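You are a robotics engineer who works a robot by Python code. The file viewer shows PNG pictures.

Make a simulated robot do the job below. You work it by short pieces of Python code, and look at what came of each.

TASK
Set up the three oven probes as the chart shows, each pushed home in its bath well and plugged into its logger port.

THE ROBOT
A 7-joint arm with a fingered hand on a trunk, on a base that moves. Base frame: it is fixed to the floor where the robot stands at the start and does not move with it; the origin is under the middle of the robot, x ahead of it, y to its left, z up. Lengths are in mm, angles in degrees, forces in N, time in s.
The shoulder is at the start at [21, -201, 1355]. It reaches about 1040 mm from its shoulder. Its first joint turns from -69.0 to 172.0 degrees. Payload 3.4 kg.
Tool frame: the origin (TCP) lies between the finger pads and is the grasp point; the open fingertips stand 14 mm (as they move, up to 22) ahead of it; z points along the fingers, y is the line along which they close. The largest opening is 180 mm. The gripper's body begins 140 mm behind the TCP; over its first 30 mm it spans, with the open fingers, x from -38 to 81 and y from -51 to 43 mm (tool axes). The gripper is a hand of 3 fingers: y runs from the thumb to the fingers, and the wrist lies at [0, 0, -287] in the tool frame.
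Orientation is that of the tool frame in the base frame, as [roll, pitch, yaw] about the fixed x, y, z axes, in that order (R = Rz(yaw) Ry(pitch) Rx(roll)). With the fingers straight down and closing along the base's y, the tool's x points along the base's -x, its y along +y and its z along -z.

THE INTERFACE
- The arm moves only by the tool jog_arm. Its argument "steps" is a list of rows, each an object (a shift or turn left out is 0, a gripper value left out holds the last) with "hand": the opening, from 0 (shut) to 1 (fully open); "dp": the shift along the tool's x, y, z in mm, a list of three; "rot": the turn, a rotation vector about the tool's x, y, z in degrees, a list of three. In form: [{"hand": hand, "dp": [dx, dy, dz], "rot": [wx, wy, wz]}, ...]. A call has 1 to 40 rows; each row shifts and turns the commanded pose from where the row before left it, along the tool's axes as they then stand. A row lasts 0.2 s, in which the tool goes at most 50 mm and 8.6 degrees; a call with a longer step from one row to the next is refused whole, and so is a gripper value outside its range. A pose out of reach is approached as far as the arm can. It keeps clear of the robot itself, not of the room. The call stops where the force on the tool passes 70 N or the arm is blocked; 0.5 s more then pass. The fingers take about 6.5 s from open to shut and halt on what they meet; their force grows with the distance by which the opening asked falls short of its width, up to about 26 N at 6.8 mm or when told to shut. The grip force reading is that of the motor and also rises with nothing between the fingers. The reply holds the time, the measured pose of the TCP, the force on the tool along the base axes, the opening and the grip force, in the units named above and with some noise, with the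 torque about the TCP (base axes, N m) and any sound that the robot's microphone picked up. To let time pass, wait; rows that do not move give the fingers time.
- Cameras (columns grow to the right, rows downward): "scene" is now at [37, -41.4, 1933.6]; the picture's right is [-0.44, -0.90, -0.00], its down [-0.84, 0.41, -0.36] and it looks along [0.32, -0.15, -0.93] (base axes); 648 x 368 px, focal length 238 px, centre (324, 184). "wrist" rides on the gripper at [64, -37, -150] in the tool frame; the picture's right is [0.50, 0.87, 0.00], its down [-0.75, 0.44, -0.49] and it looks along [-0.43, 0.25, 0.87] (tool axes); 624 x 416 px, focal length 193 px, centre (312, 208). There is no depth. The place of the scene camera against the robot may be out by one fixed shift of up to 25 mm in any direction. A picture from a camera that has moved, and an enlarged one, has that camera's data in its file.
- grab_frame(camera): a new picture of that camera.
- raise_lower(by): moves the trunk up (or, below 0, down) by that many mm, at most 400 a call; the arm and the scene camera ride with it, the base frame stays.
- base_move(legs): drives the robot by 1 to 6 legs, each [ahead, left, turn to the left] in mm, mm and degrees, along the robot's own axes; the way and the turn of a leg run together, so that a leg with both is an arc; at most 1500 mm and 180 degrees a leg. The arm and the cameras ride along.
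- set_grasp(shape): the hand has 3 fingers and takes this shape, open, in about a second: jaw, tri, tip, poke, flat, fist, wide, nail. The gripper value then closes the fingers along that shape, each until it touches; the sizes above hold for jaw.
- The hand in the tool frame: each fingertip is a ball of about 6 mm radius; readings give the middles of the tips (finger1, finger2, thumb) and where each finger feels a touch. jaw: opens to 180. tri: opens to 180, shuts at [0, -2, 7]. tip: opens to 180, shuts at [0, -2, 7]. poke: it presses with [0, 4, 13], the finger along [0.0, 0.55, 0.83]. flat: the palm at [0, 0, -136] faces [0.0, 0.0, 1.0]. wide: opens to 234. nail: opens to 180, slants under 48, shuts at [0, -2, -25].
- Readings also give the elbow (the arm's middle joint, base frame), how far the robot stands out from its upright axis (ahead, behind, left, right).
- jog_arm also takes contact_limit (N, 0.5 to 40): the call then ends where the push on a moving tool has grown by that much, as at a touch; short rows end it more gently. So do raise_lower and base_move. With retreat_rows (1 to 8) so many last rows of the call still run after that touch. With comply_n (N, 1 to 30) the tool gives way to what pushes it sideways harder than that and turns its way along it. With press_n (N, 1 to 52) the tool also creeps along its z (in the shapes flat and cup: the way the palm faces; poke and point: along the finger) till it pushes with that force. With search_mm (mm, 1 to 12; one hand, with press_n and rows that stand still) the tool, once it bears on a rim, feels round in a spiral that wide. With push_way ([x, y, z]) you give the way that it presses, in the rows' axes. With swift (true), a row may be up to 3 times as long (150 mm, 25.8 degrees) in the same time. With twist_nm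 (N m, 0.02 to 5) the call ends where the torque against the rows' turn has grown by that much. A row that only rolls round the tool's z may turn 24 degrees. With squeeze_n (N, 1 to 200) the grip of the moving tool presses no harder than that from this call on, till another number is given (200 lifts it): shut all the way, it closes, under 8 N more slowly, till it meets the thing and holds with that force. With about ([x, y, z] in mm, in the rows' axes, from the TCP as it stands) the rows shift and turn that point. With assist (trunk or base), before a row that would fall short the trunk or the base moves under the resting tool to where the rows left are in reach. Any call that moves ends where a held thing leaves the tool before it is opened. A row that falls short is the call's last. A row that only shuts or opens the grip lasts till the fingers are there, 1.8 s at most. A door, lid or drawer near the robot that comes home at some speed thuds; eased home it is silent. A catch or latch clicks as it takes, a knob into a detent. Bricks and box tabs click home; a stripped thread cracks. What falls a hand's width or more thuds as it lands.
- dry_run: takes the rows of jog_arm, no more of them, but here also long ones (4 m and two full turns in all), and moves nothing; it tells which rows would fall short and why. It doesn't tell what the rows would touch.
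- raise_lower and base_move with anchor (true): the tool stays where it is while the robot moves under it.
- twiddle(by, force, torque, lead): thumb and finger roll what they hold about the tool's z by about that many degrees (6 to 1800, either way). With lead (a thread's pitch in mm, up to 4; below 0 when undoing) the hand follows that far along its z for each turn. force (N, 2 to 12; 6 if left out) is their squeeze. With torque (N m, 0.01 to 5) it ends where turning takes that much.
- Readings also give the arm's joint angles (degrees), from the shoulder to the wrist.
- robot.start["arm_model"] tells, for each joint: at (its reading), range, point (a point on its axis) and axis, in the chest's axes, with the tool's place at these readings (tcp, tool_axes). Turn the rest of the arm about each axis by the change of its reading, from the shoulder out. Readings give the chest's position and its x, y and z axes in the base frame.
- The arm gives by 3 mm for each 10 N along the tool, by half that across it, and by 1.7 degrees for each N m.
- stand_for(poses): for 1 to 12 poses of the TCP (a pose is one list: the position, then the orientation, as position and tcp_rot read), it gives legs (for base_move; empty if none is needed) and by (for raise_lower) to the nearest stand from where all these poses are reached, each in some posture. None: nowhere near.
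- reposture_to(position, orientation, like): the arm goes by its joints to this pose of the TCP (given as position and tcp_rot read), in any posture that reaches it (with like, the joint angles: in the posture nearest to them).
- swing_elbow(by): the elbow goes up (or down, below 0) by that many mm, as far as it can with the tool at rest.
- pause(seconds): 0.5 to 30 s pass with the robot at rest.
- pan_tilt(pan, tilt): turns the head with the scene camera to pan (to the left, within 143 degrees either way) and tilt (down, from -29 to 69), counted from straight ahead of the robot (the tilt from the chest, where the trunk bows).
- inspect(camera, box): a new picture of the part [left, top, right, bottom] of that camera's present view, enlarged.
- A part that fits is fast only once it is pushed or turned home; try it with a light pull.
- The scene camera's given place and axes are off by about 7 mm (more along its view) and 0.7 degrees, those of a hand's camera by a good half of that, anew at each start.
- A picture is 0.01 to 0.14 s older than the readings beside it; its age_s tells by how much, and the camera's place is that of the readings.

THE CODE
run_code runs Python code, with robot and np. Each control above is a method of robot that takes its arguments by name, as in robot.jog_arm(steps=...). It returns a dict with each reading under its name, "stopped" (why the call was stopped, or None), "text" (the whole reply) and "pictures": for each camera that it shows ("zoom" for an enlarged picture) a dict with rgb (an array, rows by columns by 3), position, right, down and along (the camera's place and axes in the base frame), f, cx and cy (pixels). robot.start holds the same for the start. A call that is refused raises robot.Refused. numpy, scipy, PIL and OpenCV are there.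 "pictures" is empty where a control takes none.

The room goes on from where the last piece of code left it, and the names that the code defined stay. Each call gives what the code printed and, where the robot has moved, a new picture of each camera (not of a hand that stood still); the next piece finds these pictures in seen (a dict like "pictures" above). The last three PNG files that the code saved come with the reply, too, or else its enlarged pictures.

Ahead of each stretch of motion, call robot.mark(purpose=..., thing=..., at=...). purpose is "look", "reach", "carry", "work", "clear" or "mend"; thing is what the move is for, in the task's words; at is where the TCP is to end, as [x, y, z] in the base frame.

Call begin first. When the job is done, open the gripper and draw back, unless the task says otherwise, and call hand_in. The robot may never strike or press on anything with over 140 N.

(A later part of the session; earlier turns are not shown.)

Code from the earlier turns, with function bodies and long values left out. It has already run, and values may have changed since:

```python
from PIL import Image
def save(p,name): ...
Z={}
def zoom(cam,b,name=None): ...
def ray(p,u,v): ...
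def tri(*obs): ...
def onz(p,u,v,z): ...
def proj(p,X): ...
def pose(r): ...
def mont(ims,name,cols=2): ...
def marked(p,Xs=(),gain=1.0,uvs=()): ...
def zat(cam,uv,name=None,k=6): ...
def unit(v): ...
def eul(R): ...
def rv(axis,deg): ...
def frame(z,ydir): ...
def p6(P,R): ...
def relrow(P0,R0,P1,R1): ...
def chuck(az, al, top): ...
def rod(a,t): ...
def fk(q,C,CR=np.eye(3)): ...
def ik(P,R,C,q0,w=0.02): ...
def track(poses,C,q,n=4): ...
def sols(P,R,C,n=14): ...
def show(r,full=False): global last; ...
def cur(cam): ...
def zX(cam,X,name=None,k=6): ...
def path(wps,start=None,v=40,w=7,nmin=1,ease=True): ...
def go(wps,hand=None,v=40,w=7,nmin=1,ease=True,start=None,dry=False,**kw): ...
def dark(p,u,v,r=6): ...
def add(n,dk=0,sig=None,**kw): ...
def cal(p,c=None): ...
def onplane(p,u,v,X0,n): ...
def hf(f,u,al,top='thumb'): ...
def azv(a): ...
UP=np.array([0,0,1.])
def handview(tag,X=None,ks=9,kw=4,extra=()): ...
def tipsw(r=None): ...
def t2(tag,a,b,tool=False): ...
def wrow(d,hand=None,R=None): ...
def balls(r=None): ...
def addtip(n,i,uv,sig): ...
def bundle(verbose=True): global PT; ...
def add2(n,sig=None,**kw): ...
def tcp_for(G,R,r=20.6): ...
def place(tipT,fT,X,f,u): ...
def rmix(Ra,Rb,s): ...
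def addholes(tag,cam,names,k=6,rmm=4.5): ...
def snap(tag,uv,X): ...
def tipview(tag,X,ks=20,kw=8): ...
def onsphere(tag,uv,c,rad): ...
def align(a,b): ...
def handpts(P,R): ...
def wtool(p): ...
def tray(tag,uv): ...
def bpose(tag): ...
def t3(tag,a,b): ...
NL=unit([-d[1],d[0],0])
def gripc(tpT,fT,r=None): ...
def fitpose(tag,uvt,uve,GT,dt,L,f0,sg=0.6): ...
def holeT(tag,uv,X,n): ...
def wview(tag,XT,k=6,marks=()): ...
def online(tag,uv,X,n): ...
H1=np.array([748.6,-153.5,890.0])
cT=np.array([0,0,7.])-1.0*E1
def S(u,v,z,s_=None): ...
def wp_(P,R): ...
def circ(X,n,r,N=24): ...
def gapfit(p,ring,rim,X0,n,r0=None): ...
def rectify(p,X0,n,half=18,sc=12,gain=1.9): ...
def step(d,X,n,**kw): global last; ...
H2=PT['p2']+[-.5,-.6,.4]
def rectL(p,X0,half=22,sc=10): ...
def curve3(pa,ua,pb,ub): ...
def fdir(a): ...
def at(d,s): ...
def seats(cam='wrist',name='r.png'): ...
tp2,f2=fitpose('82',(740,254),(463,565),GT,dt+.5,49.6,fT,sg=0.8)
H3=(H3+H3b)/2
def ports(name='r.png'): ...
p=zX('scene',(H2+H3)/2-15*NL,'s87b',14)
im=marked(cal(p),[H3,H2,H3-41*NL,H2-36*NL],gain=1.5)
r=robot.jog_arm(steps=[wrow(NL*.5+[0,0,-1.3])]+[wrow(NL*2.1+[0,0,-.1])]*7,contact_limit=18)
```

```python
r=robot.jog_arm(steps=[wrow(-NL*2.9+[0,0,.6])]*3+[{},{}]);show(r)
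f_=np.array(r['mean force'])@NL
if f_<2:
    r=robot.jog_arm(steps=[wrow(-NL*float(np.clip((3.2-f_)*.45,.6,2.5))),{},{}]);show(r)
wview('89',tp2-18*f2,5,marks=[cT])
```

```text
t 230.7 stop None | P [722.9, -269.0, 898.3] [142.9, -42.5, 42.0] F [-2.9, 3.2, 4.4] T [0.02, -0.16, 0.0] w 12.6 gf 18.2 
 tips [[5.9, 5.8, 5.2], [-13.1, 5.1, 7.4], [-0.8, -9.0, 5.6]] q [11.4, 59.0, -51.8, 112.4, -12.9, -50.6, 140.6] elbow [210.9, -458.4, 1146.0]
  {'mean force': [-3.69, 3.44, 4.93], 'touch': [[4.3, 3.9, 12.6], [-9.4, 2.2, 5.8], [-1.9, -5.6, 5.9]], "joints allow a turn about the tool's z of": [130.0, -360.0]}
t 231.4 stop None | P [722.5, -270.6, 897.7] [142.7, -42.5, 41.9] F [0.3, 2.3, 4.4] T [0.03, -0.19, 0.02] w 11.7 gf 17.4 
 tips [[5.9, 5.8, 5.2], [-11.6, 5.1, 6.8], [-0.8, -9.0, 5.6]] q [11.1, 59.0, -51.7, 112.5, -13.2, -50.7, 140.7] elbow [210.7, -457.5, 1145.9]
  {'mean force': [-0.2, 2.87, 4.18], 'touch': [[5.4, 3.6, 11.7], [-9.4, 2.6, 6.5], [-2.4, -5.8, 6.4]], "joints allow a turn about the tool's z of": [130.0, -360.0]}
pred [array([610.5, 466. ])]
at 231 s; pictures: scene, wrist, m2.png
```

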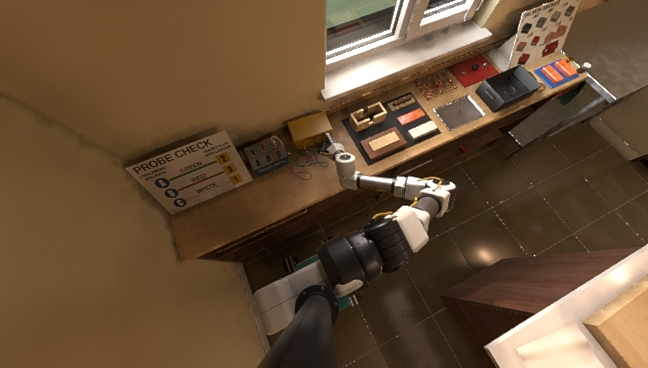

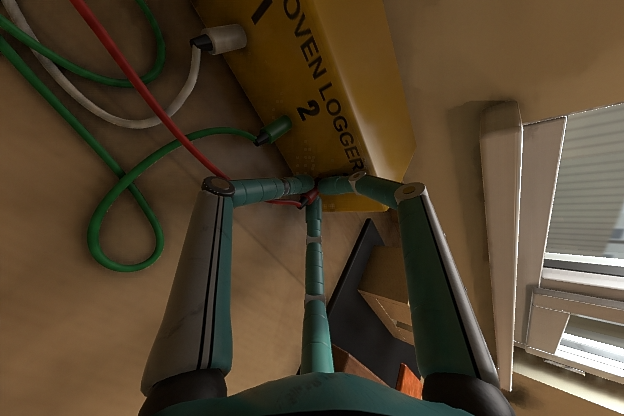

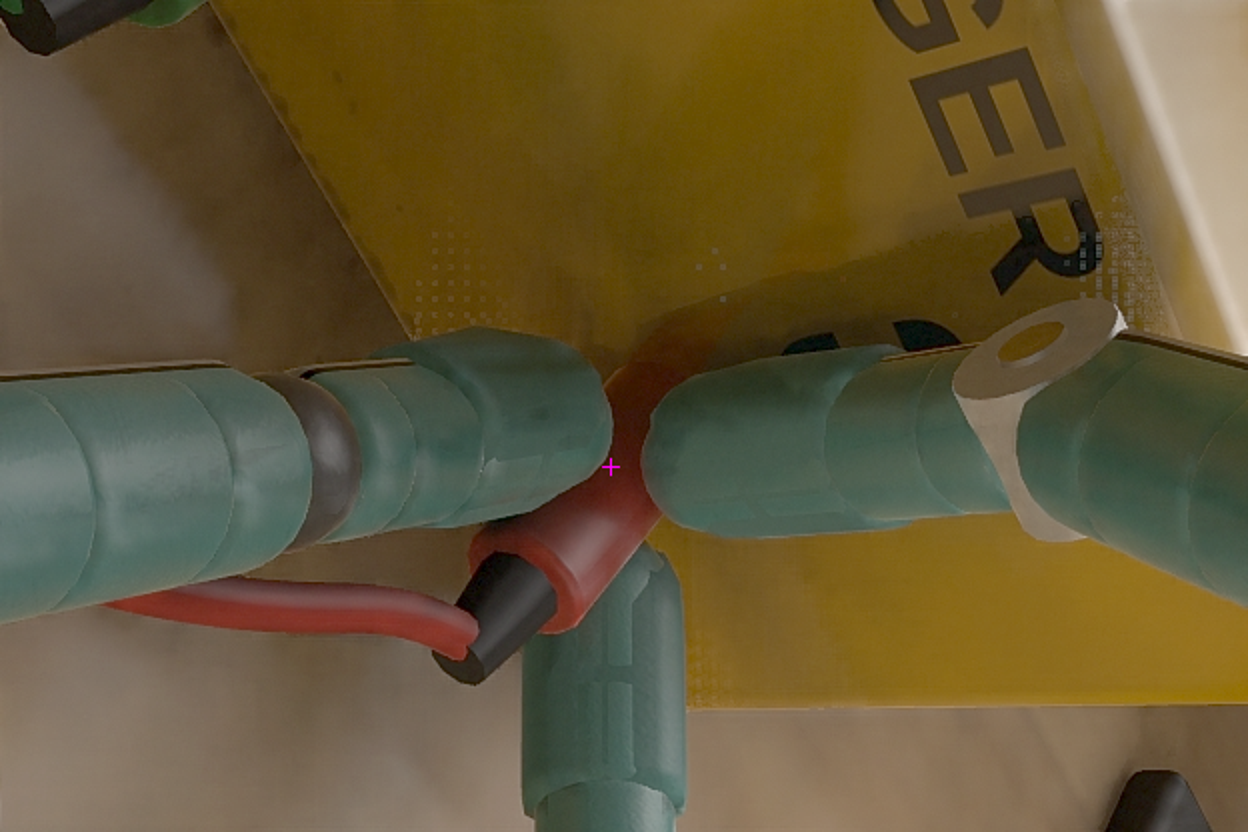

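```python
r=robot.jog_arm(steps=[wrow(-NL*2.6+[0,.5,.2]),{},{}]);show(r)
wview('90',tp2-18*f2,5,marks=[cT])
if np.array(r['mean force'])@NL>1.5 and not r.get('heard'):
    robot.mark(purpose='clear',thing='red plug',at=[600.,-265.,1030.])
    r=robot.jog_arm(steps=[dict(hand=0.135)]);show(r)
    import shutil;shutil.copy('m2.png','m1.png')
    wview('91',tp2-18*f2,4,marks=[cT])
```

```text
t 232.3 stop None | P [721.2, -270.0, 897.3] [142.7, -42.6, 42.0] F [5.0, -0.2, 2.9] T [-0.02, -0.15, 0.04] w 11.4 gf 17.8 
 tips [[5.9, 5.8, 5.2], [-11.6, 5.1, 6.8], [-0.8, -9.0, 5.6]] q [10.8, 59.1, -51.5, 112.8, -13.6, -50.9, 140.9] elbow [210.9, -459.5, 1147.2]
  {'mean force': [4.51, 1.61, 4.1], 'touch': [[3.8, 3.6, 12.0], [-10.0, 3.0, 7.1], [-2.6, -6.3, 6.3]], "joints allow a turn about the tool's z of": [130.0, -360.0]}
pred [array([610.5, 466. ])]
t 234.6 stop None | P [719.8, -270.7, 897.1] [142.8, -42.8, 41.9] F [-4.7, -1.0, -2.3] T [0.0, -0.03, -0.04] w 25.5 gf 0.1 
 tips [[12.5, 8.6, 7.0], [-15.8, 10.1, 6.9], [-0.5, -18.9, 7.2]] q [10.5, 59.0, -51.4, 112.8, -13.8, -50.9, 141.0] elbow [211.2, -457.0, 1145.1]
  {'mean force': [-1.76, 0.06, -1.72], 'touch': [[19.8, 13.0, 5.9], None, None], "joints allow a turn about the tool's z of": [130.0, -360.0]}
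pred [array([613.2, 456. ])]
at 235 s; pictures: scene, wrist, m1.png, m2.png
```

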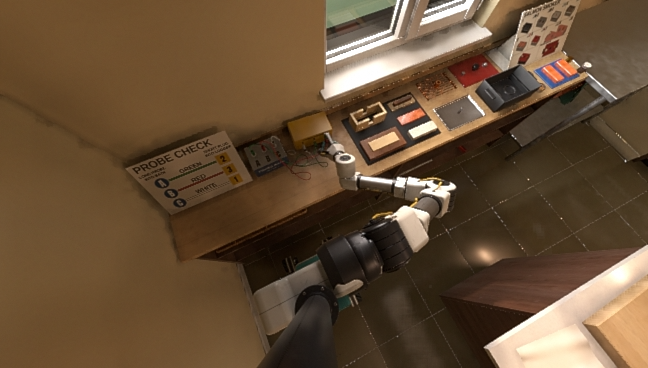

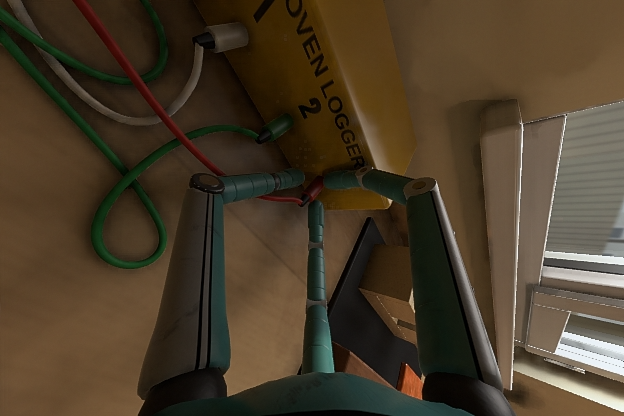

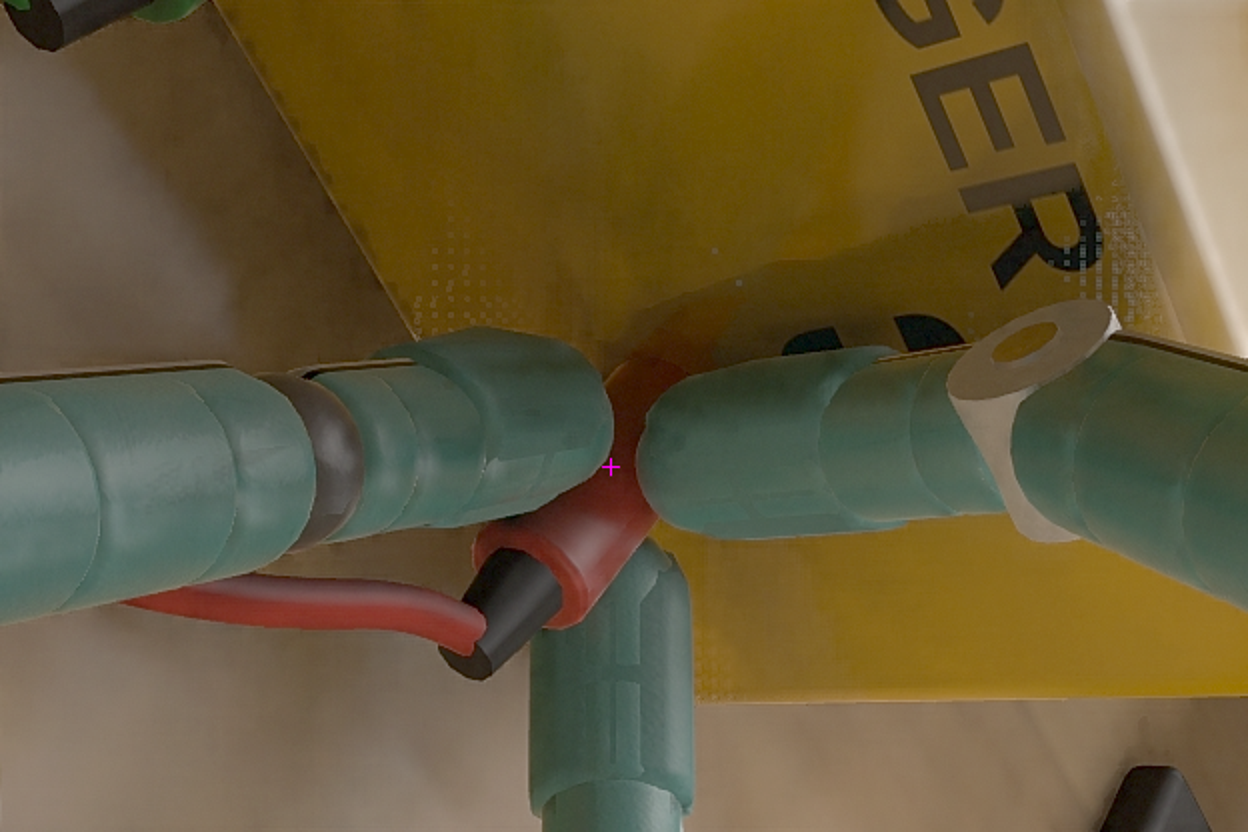

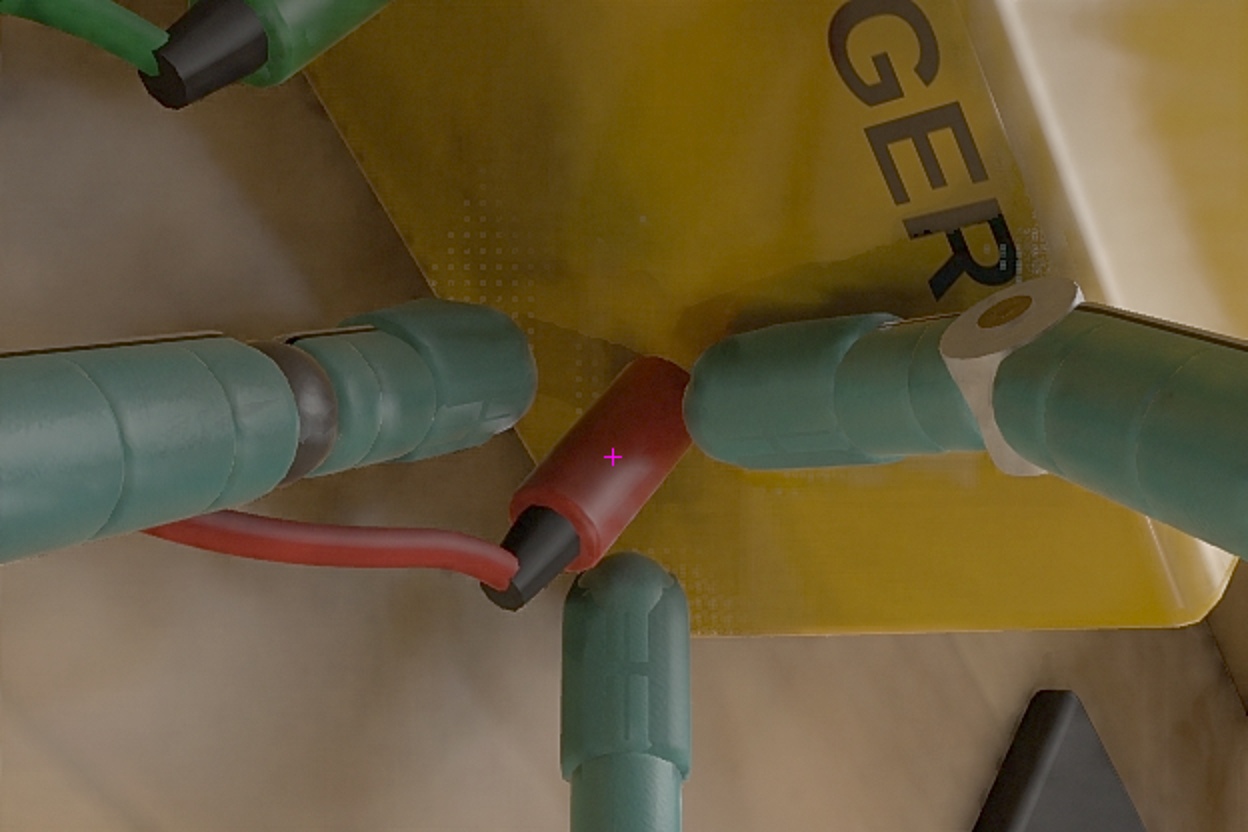

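```python
P,R=bpose('91')
go([(P-9*NL+[0,0,5],R),(P-22*NL+[0,0,22],R),(P-38*NL+[0,-4,50],R)],start=(P,R),v=11)
ports()
p=zX('scene',np.array([690,-110,890.]),'s92a',4.2);im=marked(cal(p),[],gain=1.5);im.resize((im.width*2,im.height*2),Image.BICUBIC).save('a.png')
p=zX('scene',H2-15*NL,'s92b',12);im=marked(cal(p),[H-36*NL for H in (H1,H2,H3)],gain=1.5);im.resize((im.width*2,im.height*2),Image.BICUBIC).save('b.png')
```

```text
t 236.6 stop None | P [681.0, -271.7, 944.5] [143.1, -42.5, 41.5] F [-0.2, 0.1, 0.0] T [0.02, 0.0, 0.02] w 25.7 gf 0.1 
 tips [[16.2, 8.9, 7.5], [-15.8, 10.1, 6.9], [-0.5, -18.9, 7.2]] q [6.3, 66.5, -48.5, 124.4, -11.6, -56.0, 142.3] elbow [192.3, -483.7, 1187.7]
  {"joints allow a turn about the tool's z of": [120.0, -340.0]}
shift per mm gap (px) [-3.6 10.4]
shift per mm gap (px) [ 0.1 10.5]
shift per mm gap (px) [ 3.8 10.5]
at 237 s; pictures: scene, wrist, r.png, a.png, b.png
```

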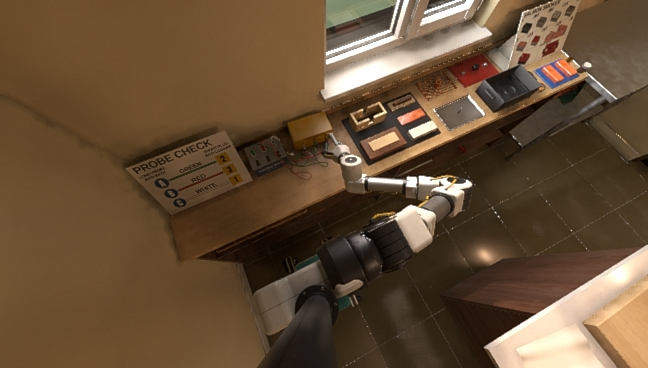

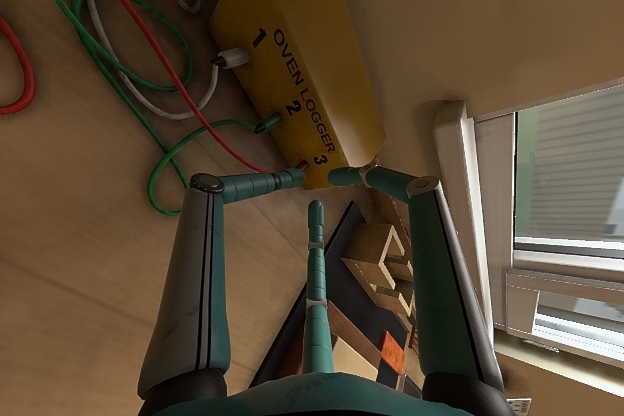

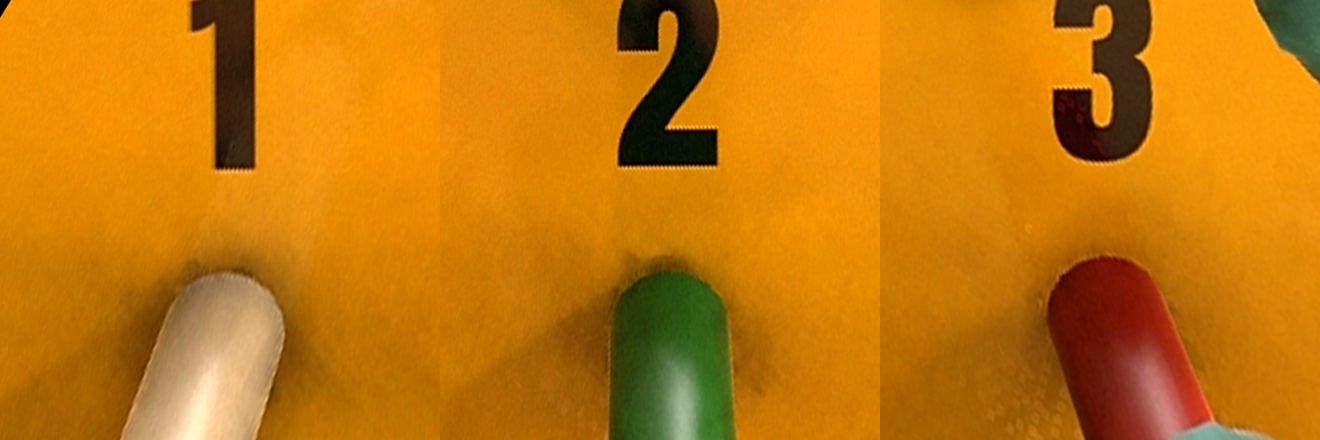

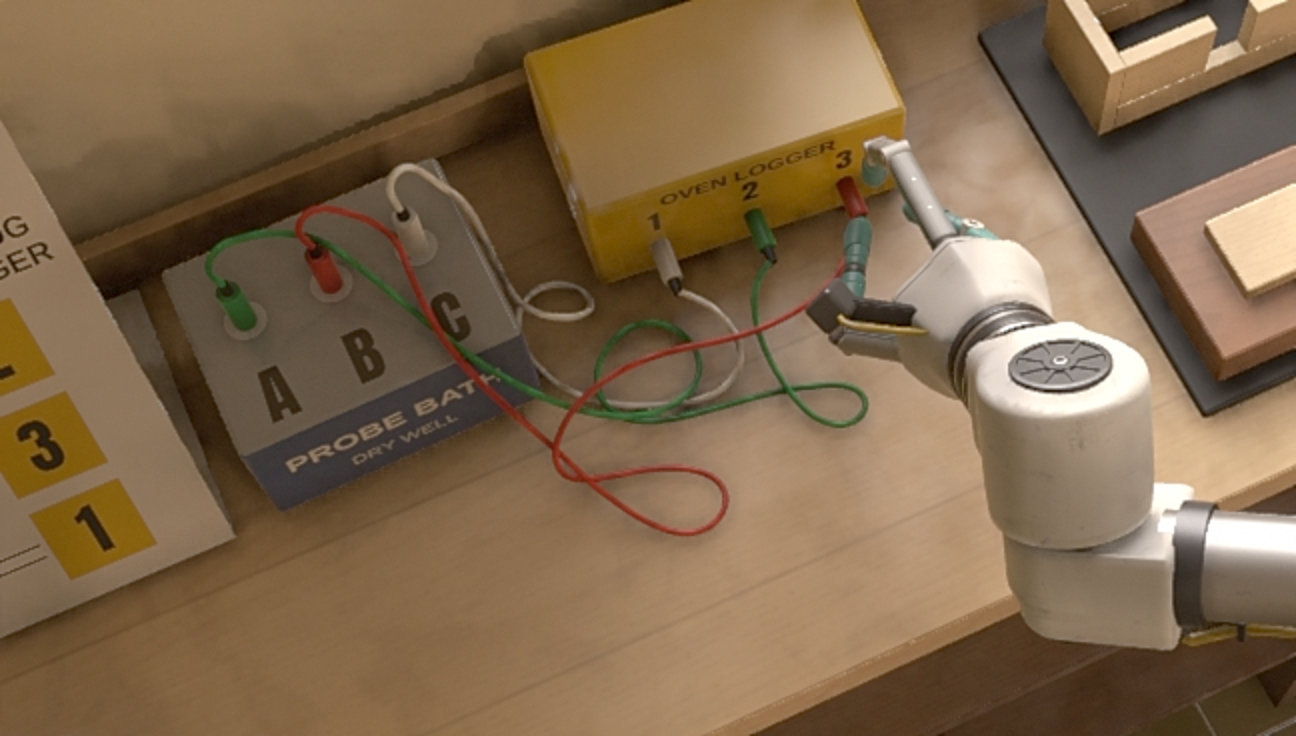

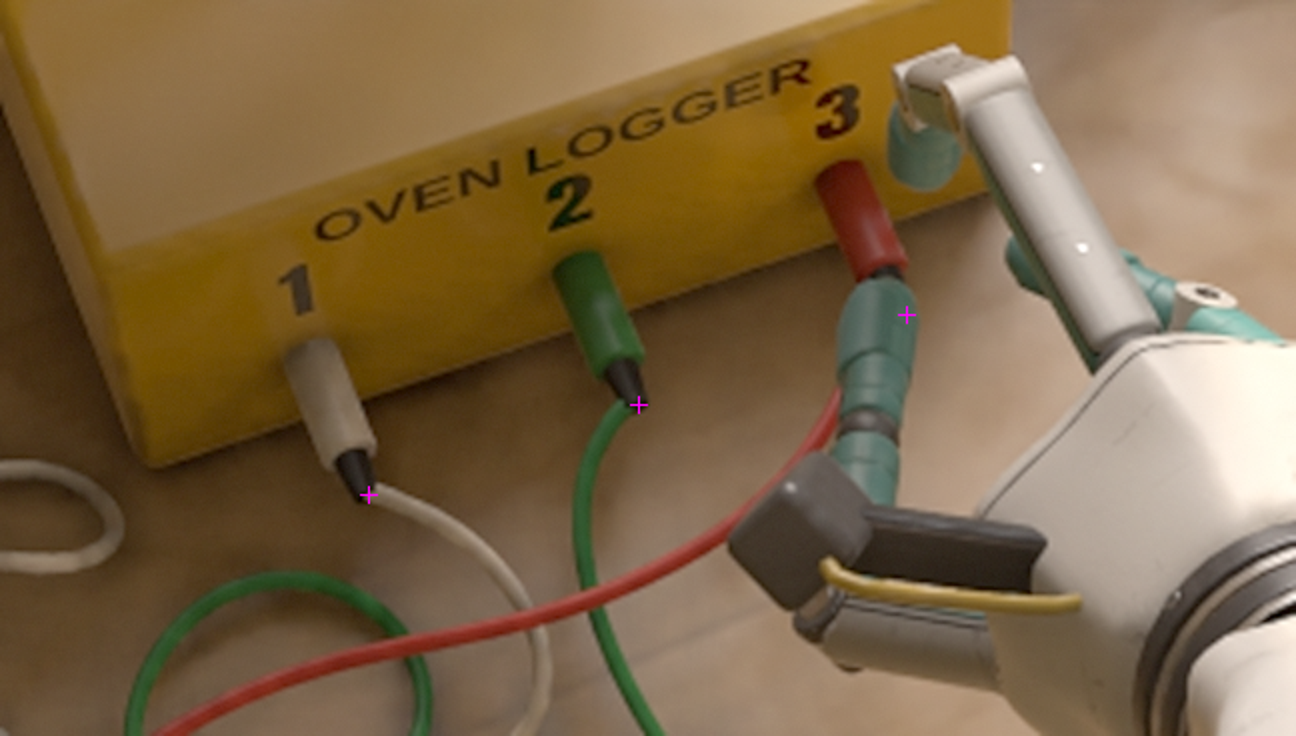

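```python
P,R=pose(last);Pf=np.array([625,-268,1050.])
robot.mark(purpose='clear',thing='red plug',at=[float(x) for x in Pf])
rows=path([(Pf,R)],start=(P,R),v=22);rows[2]['hand']=0.45
r=robot.jog_arm(steps=rows);show(r)
ims=[rectify(zX('scene',PT[k],None,12),PT[k],UP) for k in 'ABC']+[rectL(zX('scene',H+8*UP,None,12),H) for H in (H1,H2,H3)]
mont(ims,'r.png',3)
p=zX('scene',np.array([700,60,890.]),'s93a',2.5);im=marked(cal(p),[],gain=1.5);im.resize((im.width*2,im.height*2),Image.BICUBIC).save('a.png')
mont([rectL(Z['w82'],H3)]+[rectL(zX('wrist',H+8*UP,None,6),H) for H in (H1,H2,H3)],'b.png',2)
```

```text
t 239.4 stop None | P [625.0, -267.9, 1051.9] [143.1, -42.5, 41.5] F [0.1, 0.5, 0.4] T [-0.01, -0.01, -0.02] w 80.6 gf 0.0 
 tips [[40.4, 23.3, 7.2], [-40.5, 22.4, 6.8], [0.1, -47.2, 7.7]] q [3.2, 82.3, -43.6, 143.9, -5.6, -64.2, 147.7] elbow [177.7, -517.5, 1286.4]
  {"joints allow a turn about the tool's z of": [30.0, -320.0]}
tan 0.63
tan 0.63
tan 0.63
shift per mm gap (px) [ 1.8 17.2]
shift per mm gap (px) [ 2.8 17.2]
shift per mm gap (px) [ 3.8 17.2]
shift per mm gap (px) [5. 9.]
shift per mm gap (px) [-2.7 12.6]
shift per mm gap (px) [ 0.1 12.6]
shift per mm gap (px) [ 2.8 12.6]
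at 239 s; pictures: scene, wrist, r.png, a.png, b.png
```

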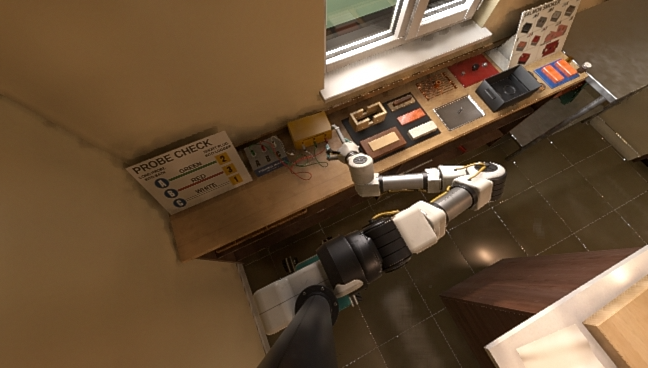

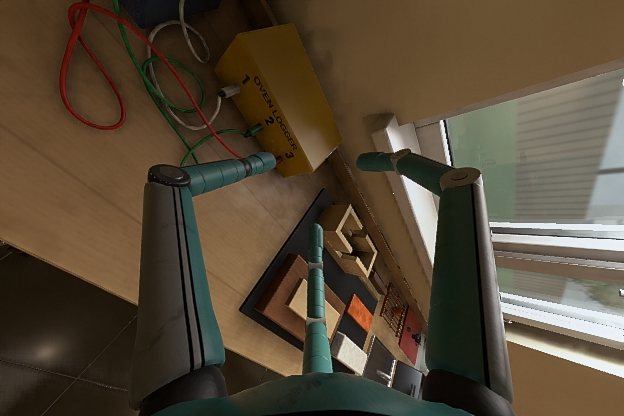

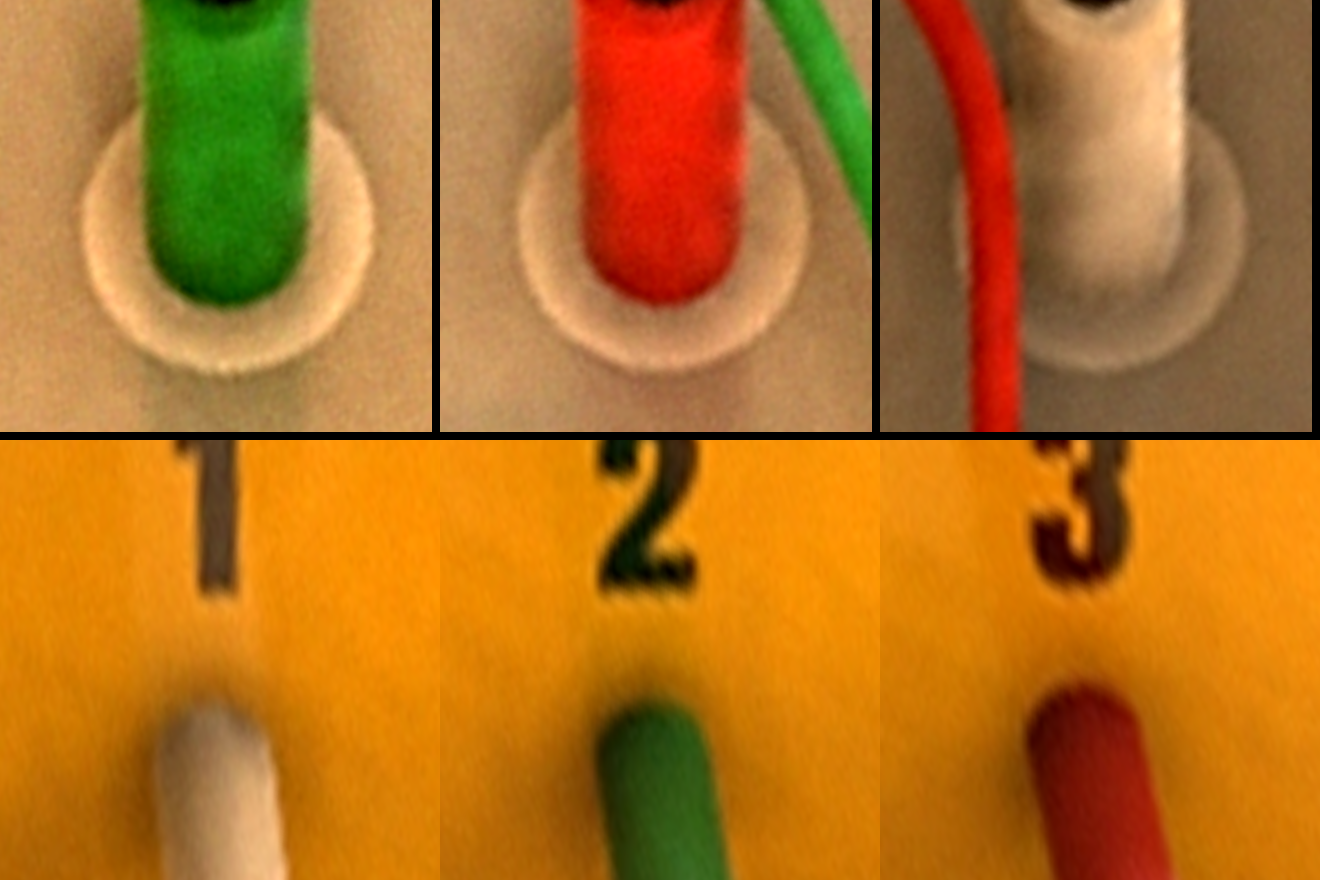

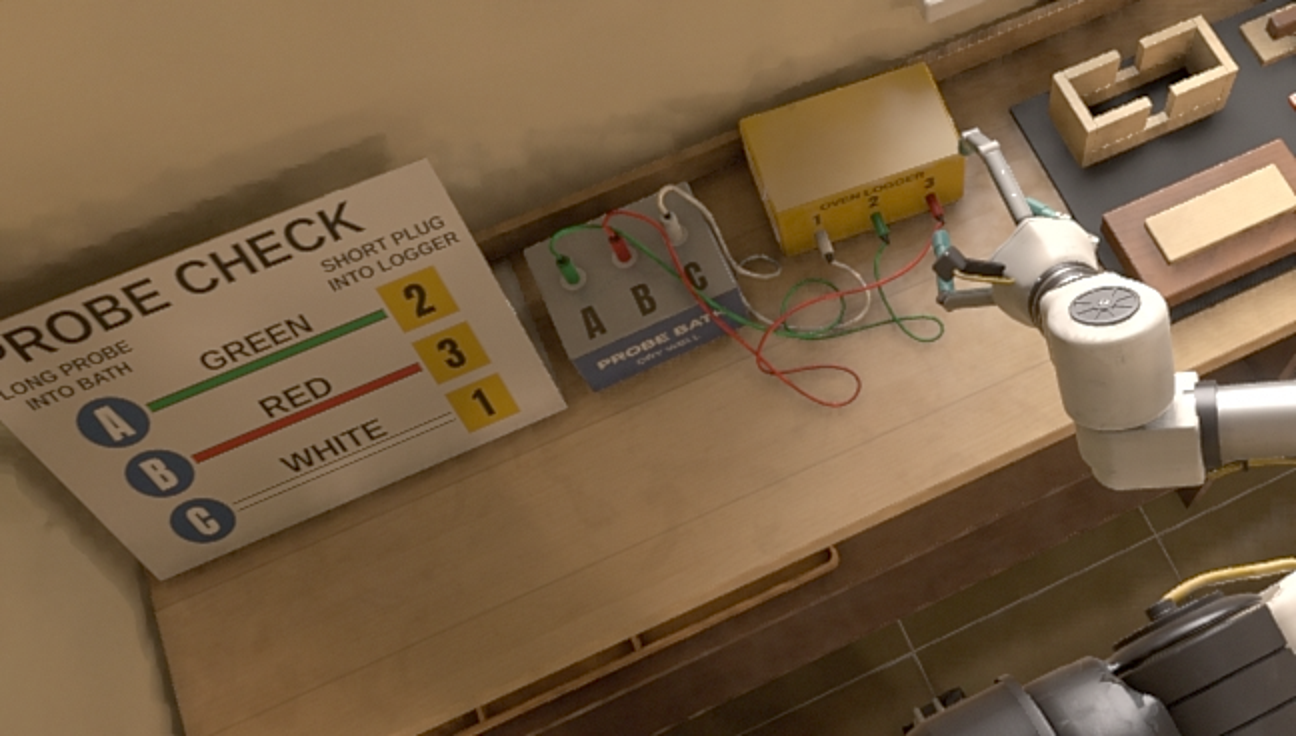

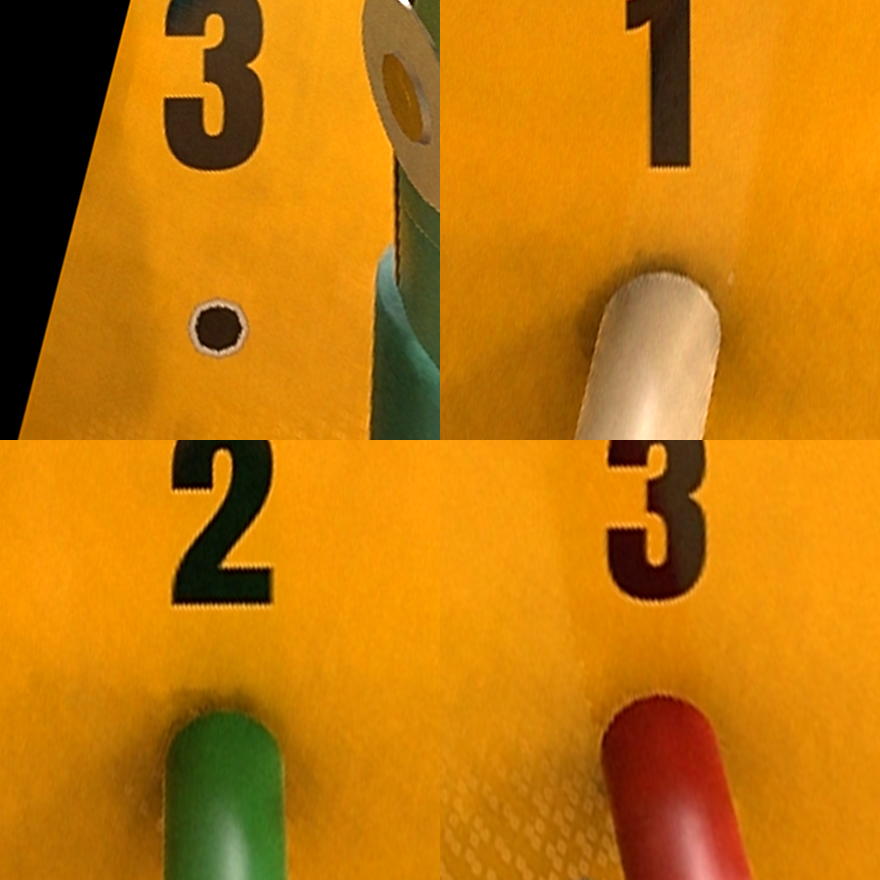

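Request:
hand_in()

```text
Handed in.
```

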